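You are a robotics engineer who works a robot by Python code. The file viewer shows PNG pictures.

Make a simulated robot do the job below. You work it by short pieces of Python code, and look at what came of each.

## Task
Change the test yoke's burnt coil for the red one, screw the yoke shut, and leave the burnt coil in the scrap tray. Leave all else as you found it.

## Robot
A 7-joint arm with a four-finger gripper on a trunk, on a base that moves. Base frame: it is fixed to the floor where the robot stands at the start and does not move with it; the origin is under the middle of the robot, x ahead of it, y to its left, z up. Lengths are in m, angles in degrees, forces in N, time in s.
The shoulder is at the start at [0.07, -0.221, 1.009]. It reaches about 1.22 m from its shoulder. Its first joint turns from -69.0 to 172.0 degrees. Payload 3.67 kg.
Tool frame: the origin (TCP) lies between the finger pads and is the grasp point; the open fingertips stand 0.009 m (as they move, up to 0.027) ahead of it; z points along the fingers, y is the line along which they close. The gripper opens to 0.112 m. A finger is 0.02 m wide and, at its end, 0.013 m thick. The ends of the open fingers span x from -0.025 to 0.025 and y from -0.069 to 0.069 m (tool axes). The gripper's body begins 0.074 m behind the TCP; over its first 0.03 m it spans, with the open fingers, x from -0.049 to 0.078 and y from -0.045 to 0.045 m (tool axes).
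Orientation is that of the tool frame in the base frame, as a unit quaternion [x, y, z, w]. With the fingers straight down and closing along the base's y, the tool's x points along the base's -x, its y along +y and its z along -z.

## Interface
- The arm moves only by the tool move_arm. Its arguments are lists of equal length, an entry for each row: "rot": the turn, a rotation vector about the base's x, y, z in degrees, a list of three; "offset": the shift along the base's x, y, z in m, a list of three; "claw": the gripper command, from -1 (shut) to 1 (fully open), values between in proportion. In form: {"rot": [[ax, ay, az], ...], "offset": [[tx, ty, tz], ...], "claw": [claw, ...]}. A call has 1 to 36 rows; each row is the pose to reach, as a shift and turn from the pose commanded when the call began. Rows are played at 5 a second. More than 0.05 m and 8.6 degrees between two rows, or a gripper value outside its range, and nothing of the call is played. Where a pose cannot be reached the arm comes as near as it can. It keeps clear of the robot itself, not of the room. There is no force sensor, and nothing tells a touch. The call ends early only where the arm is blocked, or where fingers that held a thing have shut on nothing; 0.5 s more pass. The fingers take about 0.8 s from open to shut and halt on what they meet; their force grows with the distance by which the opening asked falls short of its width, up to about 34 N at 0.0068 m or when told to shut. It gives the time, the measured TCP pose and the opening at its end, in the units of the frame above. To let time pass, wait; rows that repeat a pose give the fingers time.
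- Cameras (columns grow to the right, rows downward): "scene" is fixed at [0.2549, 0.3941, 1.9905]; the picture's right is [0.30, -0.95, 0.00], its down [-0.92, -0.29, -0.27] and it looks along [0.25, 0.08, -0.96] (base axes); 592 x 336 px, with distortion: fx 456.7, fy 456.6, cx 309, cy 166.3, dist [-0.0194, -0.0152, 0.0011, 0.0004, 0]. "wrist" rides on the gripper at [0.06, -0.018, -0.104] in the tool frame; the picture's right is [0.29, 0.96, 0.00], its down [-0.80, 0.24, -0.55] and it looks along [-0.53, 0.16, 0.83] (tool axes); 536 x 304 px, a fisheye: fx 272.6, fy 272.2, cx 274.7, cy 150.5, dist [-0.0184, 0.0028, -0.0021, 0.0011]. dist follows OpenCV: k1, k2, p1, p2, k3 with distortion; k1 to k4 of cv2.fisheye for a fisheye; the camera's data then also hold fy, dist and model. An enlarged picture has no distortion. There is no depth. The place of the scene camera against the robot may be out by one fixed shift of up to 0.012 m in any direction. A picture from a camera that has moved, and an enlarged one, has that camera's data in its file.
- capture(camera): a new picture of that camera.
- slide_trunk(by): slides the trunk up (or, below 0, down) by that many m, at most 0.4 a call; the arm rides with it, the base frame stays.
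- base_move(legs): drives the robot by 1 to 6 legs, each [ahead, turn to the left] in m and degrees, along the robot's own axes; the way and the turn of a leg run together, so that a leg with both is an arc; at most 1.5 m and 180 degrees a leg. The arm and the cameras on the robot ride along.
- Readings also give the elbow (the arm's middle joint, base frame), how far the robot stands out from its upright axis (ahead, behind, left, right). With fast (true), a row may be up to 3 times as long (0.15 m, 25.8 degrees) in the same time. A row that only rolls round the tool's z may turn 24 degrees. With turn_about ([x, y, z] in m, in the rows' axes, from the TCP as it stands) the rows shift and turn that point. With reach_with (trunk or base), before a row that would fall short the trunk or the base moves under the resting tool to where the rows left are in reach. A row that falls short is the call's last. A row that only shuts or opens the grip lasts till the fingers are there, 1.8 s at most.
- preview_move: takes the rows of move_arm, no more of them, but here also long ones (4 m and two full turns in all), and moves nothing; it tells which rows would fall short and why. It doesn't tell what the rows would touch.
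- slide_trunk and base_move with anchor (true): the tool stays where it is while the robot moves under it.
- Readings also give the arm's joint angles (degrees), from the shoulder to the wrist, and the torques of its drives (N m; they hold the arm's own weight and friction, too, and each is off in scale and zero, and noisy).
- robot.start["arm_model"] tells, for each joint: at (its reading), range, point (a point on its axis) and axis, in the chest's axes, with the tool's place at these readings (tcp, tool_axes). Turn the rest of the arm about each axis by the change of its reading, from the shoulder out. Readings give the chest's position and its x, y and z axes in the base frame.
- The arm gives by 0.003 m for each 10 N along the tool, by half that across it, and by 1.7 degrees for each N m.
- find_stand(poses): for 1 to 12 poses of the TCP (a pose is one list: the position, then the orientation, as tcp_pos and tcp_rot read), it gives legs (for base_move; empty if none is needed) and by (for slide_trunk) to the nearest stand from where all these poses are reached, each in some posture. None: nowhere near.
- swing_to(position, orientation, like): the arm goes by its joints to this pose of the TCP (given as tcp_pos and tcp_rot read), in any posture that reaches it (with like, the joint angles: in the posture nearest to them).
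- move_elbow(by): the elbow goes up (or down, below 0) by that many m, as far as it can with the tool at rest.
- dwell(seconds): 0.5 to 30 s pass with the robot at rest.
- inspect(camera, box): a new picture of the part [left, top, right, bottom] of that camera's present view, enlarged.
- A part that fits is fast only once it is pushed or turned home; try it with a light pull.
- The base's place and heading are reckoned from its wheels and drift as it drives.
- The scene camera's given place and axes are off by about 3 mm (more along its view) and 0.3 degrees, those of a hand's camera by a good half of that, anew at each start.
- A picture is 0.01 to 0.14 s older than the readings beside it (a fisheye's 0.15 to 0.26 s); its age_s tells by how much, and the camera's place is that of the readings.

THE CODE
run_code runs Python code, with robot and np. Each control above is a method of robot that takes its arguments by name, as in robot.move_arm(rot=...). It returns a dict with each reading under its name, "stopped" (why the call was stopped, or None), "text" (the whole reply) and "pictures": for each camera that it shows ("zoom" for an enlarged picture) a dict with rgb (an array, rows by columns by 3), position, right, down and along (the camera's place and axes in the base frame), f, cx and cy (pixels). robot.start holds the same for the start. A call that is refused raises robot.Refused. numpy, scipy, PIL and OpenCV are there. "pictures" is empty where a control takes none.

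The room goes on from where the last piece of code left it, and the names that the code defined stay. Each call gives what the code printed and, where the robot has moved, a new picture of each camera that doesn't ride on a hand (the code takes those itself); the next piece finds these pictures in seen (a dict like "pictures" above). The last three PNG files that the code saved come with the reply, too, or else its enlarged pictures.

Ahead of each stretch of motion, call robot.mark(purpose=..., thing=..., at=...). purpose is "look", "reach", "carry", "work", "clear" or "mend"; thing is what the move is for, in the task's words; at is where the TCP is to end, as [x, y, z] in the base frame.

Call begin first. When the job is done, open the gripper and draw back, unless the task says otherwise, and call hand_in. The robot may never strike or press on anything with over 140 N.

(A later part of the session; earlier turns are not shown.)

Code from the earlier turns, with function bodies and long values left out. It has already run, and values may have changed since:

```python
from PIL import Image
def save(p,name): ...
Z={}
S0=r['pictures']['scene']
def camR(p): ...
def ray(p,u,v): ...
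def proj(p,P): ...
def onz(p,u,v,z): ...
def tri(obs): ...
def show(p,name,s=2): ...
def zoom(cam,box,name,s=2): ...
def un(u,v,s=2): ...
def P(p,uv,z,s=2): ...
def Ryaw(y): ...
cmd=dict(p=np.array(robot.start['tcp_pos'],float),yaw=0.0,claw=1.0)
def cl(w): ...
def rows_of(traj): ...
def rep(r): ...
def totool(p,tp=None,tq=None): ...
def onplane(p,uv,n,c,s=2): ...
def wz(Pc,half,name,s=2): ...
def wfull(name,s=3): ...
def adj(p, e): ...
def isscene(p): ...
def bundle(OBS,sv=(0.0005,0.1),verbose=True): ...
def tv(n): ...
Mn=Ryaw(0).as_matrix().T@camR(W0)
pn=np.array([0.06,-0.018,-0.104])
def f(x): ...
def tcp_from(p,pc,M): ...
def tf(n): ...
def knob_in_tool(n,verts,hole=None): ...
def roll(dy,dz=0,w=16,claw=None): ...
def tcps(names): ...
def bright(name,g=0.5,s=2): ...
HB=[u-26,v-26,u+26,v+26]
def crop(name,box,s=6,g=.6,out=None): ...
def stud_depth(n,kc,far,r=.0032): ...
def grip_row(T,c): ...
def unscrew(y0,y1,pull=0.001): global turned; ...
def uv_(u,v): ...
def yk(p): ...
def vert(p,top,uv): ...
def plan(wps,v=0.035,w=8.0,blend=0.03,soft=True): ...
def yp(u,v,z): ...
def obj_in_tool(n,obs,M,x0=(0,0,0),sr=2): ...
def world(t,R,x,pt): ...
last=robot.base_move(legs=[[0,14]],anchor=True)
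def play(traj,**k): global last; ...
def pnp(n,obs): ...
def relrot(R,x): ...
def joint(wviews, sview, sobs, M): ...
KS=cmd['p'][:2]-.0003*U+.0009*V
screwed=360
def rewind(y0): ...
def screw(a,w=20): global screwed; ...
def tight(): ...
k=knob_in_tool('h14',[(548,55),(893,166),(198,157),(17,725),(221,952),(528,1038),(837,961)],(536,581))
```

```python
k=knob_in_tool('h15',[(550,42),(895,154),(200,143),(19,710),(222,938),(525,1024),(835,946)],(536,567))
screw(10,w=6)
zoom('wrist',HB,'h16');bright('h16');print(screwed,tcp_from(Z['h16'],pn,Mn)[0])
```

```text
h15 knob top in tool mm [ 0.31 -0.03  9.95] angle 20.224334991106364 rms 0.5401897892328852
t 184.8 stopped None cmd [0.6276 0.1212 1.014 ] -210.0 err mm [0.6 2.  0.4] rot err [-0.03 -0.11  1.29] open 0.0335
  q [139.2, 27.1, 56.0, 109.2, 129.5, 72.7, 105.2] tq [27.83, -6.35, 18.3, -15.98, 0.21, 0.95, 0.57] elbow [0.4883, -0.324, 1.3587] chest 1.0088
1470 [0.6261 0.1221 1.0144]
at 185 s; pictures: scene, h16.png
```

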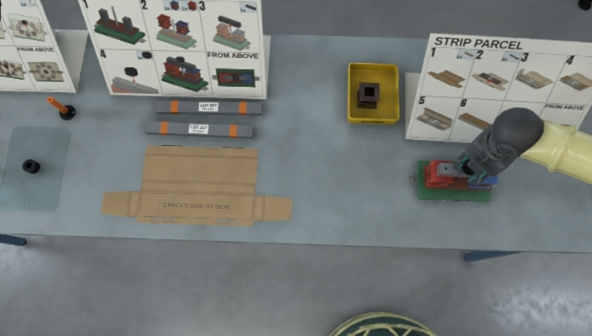

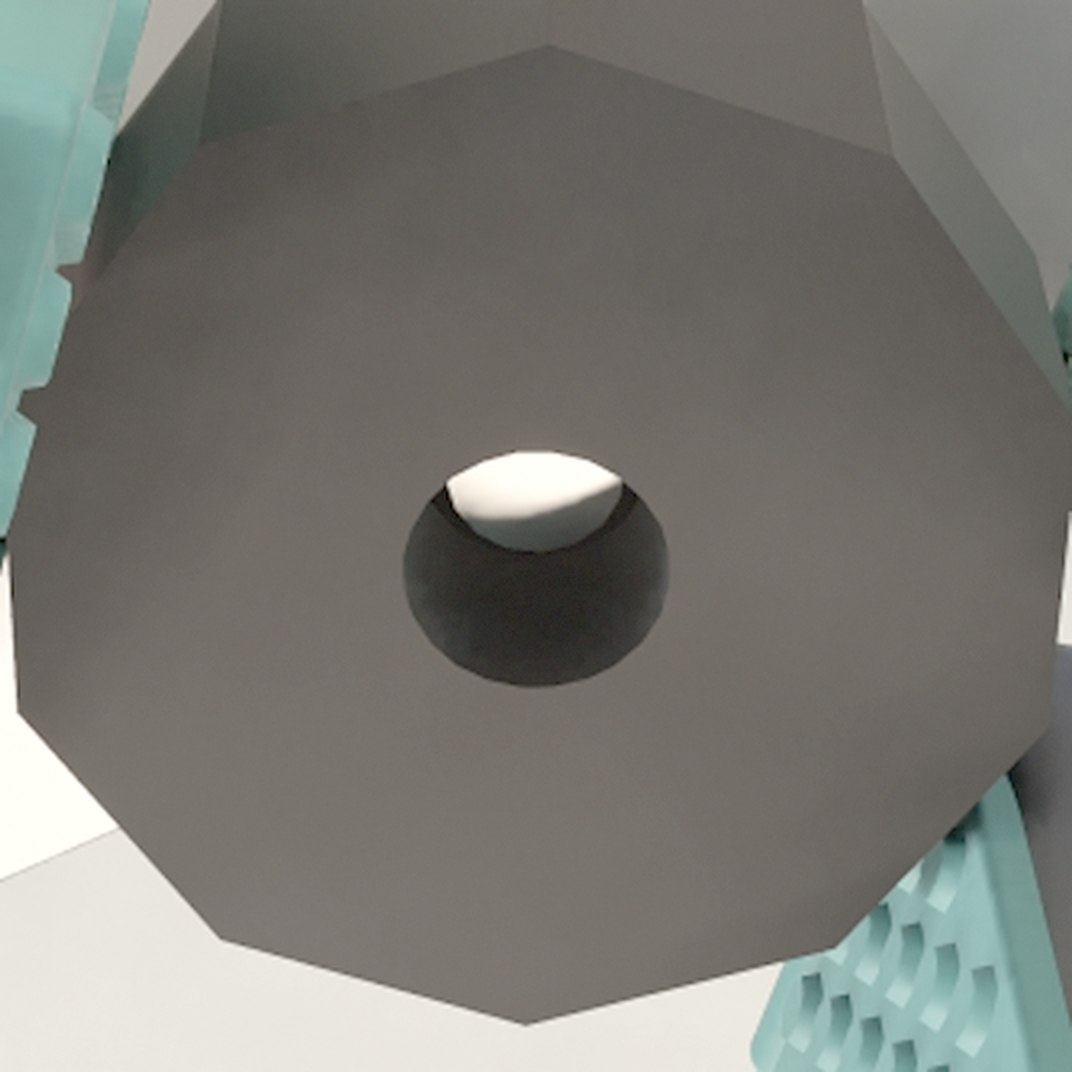

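```python
screw(10,w=6)
zoom('wrist',HB,'h17');bright('h17');print(screwed,tcp_from(Z['h17'],pn,Mn)[0])
```

```text
t 186.0 stopped None cmd [0.6276 0.1212 1.0139] -220.0 err mm [0.6 2.1 0.5] rot err [-0.19 -0.18  1.72] open 0.034
  q [140.3, 26.3, 54.5, 109.1, 130.7, 71.8, 113.9] tq [28.07, -6.91, 19.06, -14.51, 0.09, -0.4, 1.0] elbow [0.4824, -0.319, 1.3669] chest 1.0088
1480 [0.6268 0.1221 1.0137]
at 186 s; pictures: scene, h17.png
```

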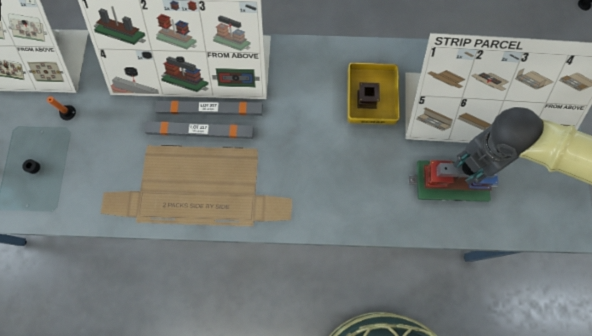

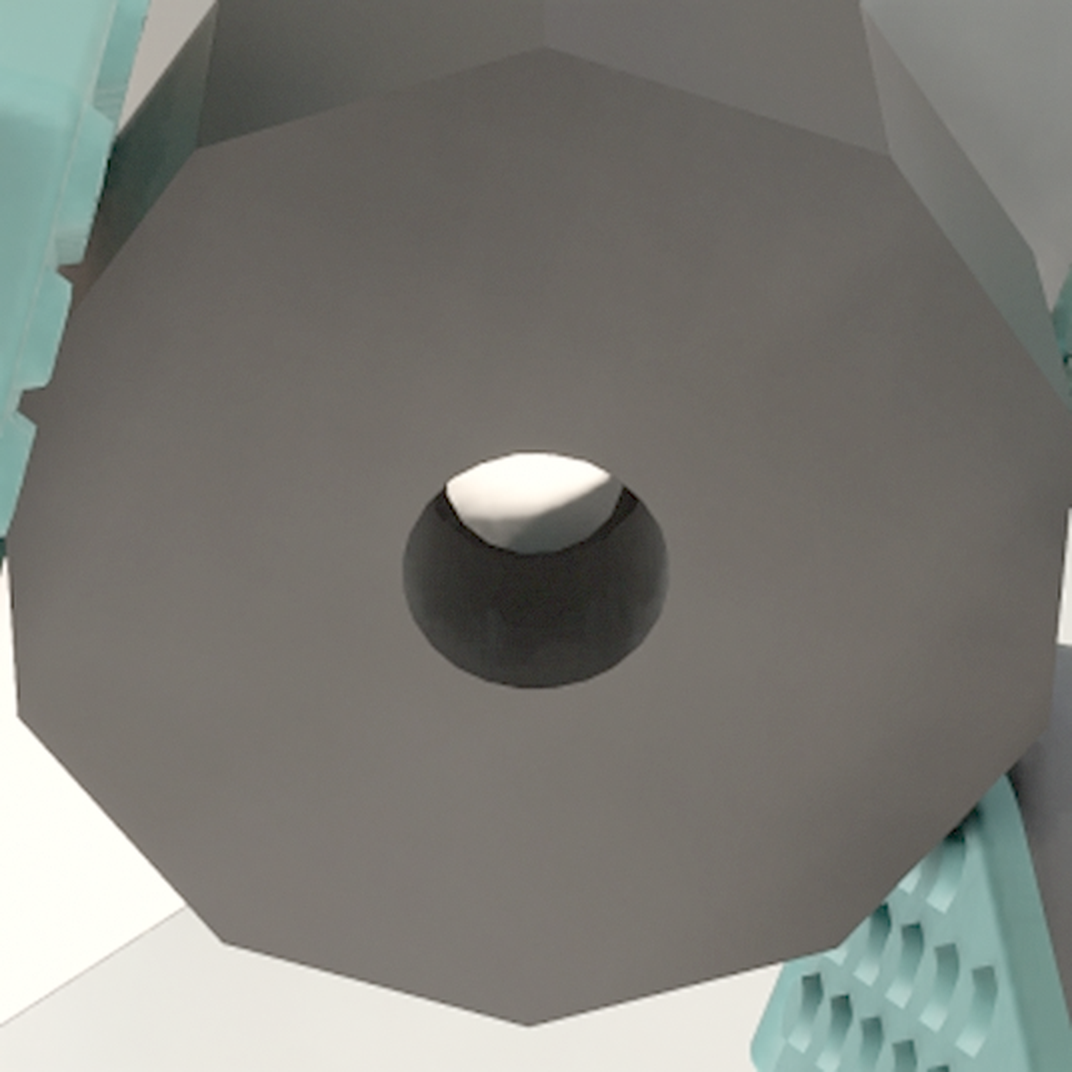

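```python
k=knob_in_tool('h17',[(544,46),(891,156),(196,149),(19,716),(224,942),(528,1027),(837,947)],(535,570));print(stud_depth('h17',k[:3],(535,554)))
play([[*KS,z,-219,-1] for z in (1.0155,1.017,1.0175)])
zoom('wrist',HB,'h18');bright('h18');print(tcp_from(Z['h18'],pn,Mn)[0])
```

```text
h17 knob top in tool mm [ 0.17 -0.02  9.97] angle 19.83373465254256 rms 0.5292313565339635
7.136223980166594
t 186.8 stopped None cmd [0.6276 0.1212 1.0175] -219.0 err mm [ 0.7  2.1 -3.1] rot err [-0.25 -0.03  0.36] open 0.034
  q [140.4, 26.2, 54.5, 109.1, 130.8, 71.9, 114.1] tq [32.77, -5.08, 22.8, -18.64, -0.93, -0.33, 0.73] elbow [0.4828, -0.3195, 1.365] chest 1.0087
[0.6269 0.1222 1.0137]
at 187 s; pictures: scene, h18.png
```

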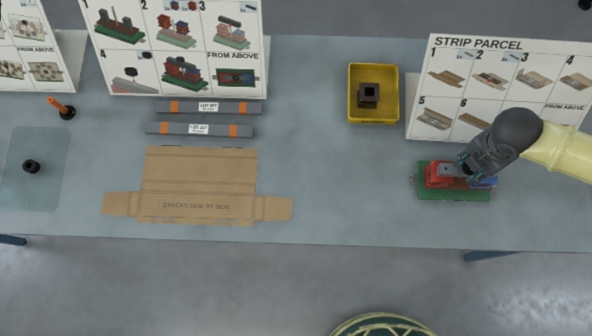

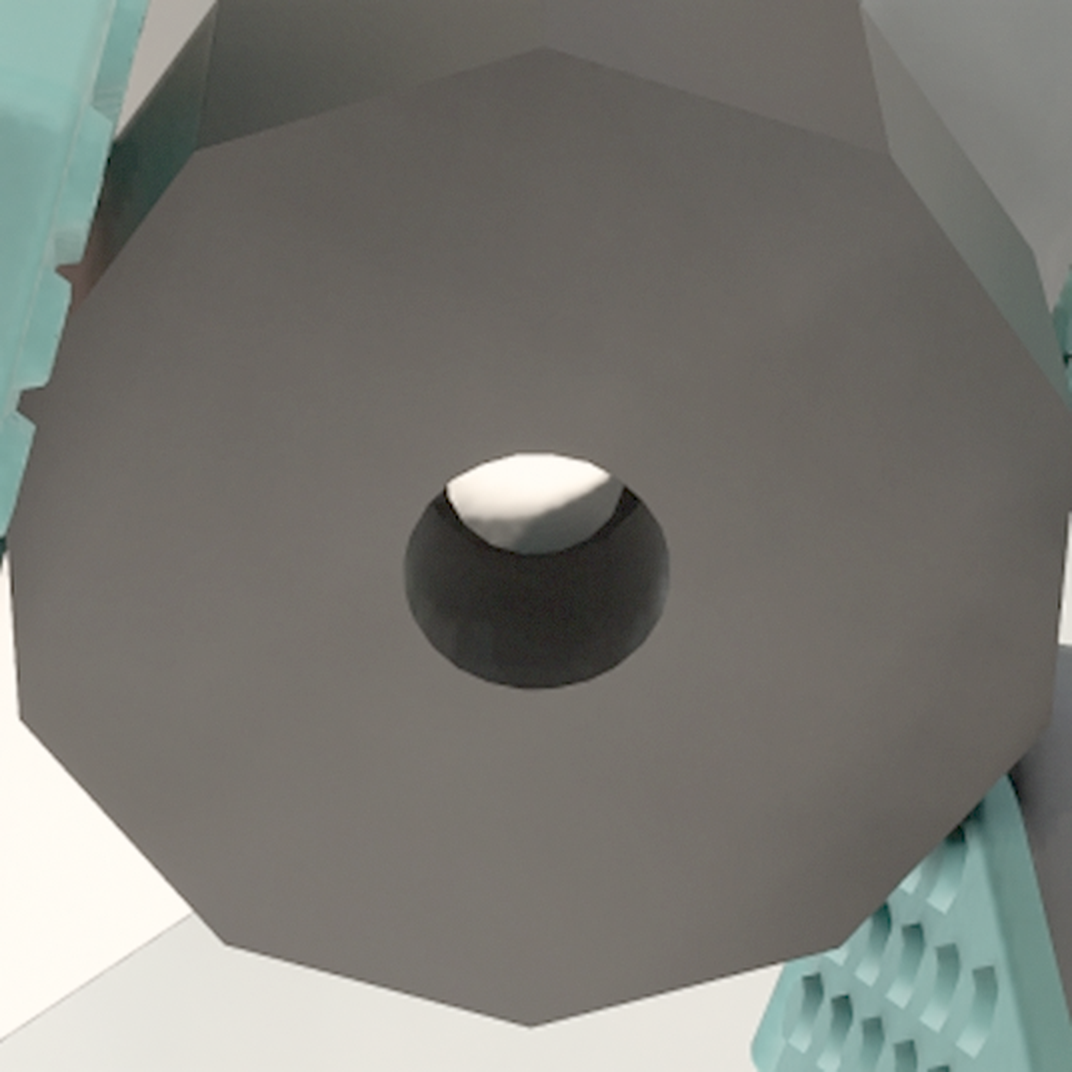

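```python
E=uv_(-0.06,-0.02)
robot.mark(purpose='clear',thing="test yoke's knob",at=[*E,1.15])
play(grip_row(None,cl(.06)))
T=plan([[*KS,1.08,-219,cl(.09)],[*E,1.15,-219,1]],blend=.03)
print(robot.preview_move(**rows_of(T))['text'])
play(T)
zoom('scene',[405,152,505,208],'fin1');zoom('scene',[300,50,420,135],'fin2')
S1=robot.capture(camera='scene')['pictures']['scene']
Image.fromarray(np.vstack([S0['rgb'],S1['rgb']])).resize((1184,1344),Image.LANCZOS).save('cmp.png')
```

```text
t 187.6 stopped None cmd [0.6276 0.1212 1.0175] -219.0 err mm [0.  1.6 0.9] rot err [-0.15 -0.07  0.1 ] open 0.0597
  q [140.5, 26.2, 54.6, 108.8, 131.1, 72.1, 114.3] tq [28.23, -6.18, 18.92, -14.48, -0.23, 0.46, 0.23] elbow [0.4828, -0.3196, 1.3658] chest 1.0089
every row is in reach
t 189.6 stopped None cmd [0.5754 0.085  1.15  ] -219.0 err mm [-0.6  0.4  1.3] rot err [ 0.25 -0.33 -0.15] open 0.1115
  q [150.0, 30.6, 59.2, 108.4, 138.5, 82.9, 113.2] tq [23.67, -11.45, 17.51, -17.06, -0.25, 0.56, 0.17] elbow [0.4192, -0.3726, 1.4001] chest 1.0091
at 190 s; pictures: scene, fin1.png, fin2.png, cmp.png
```

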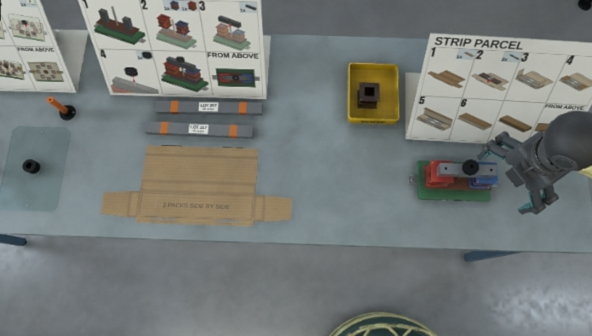

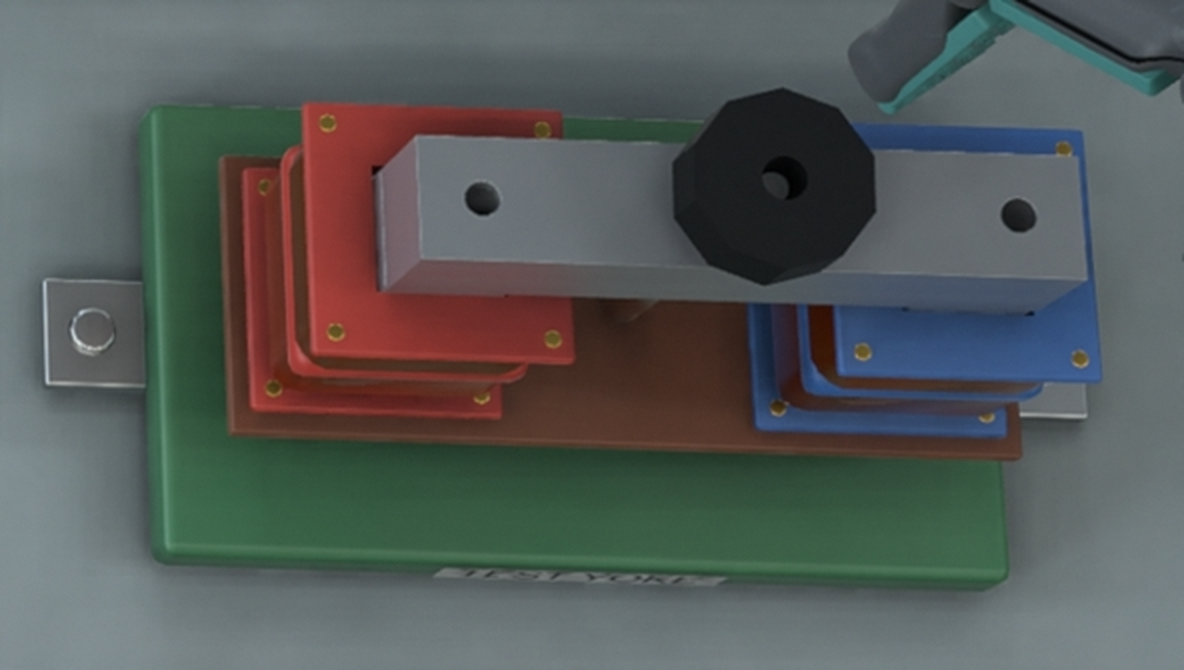

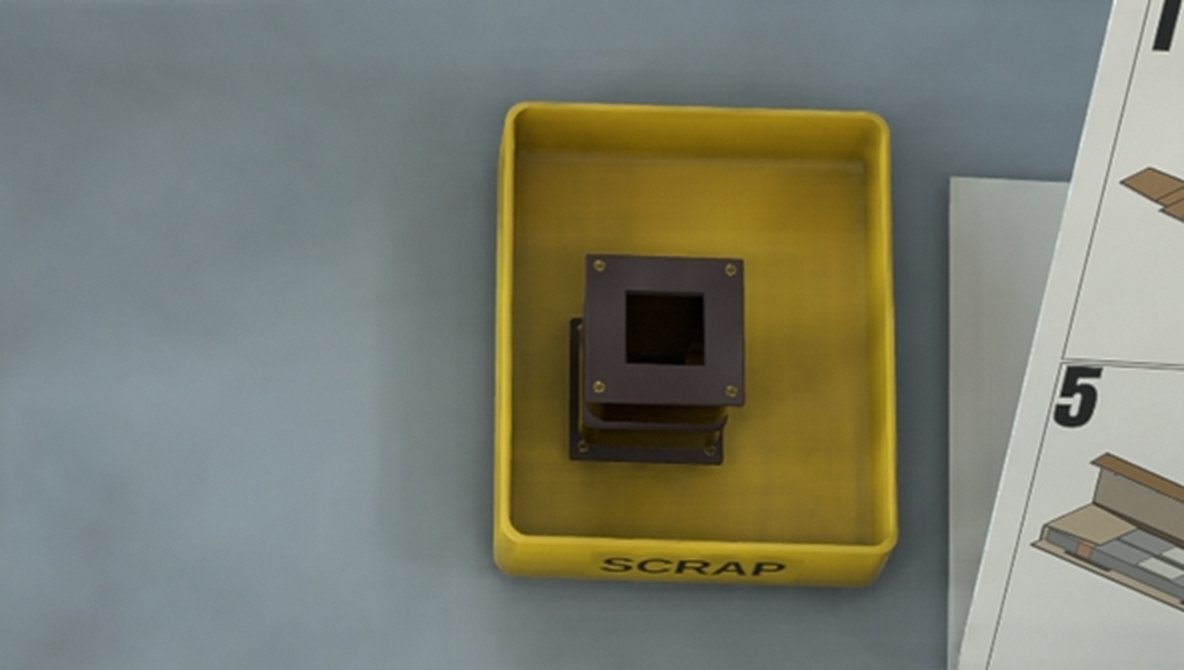

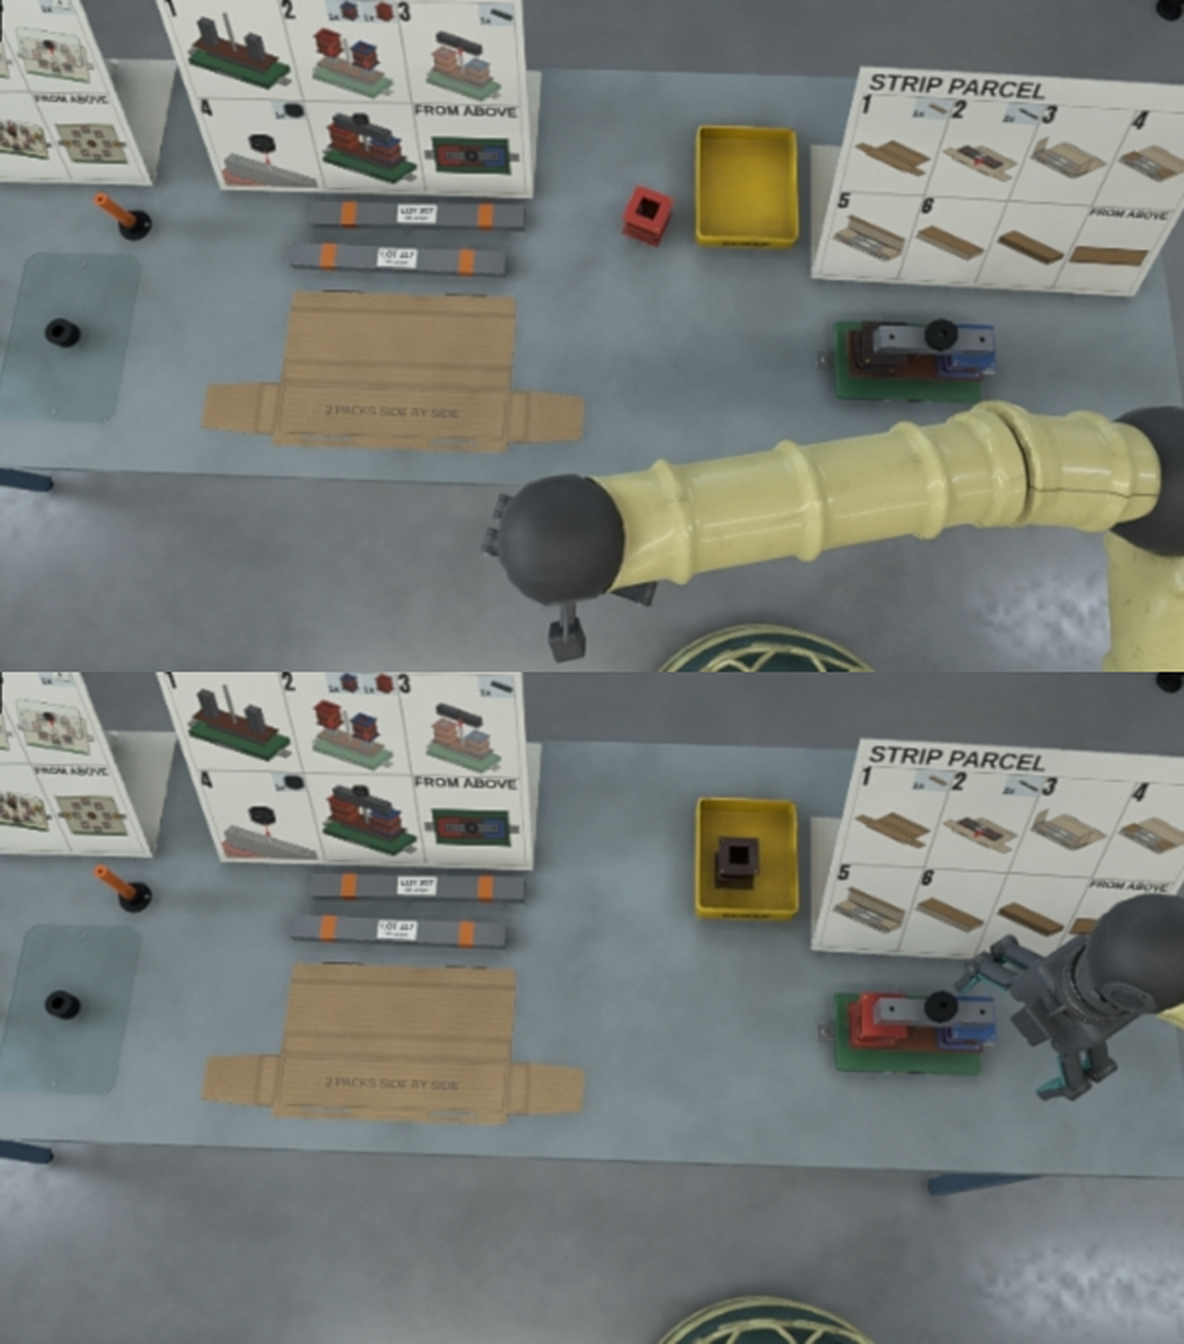

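Request:
hand_in()

```text
Handed in.
```

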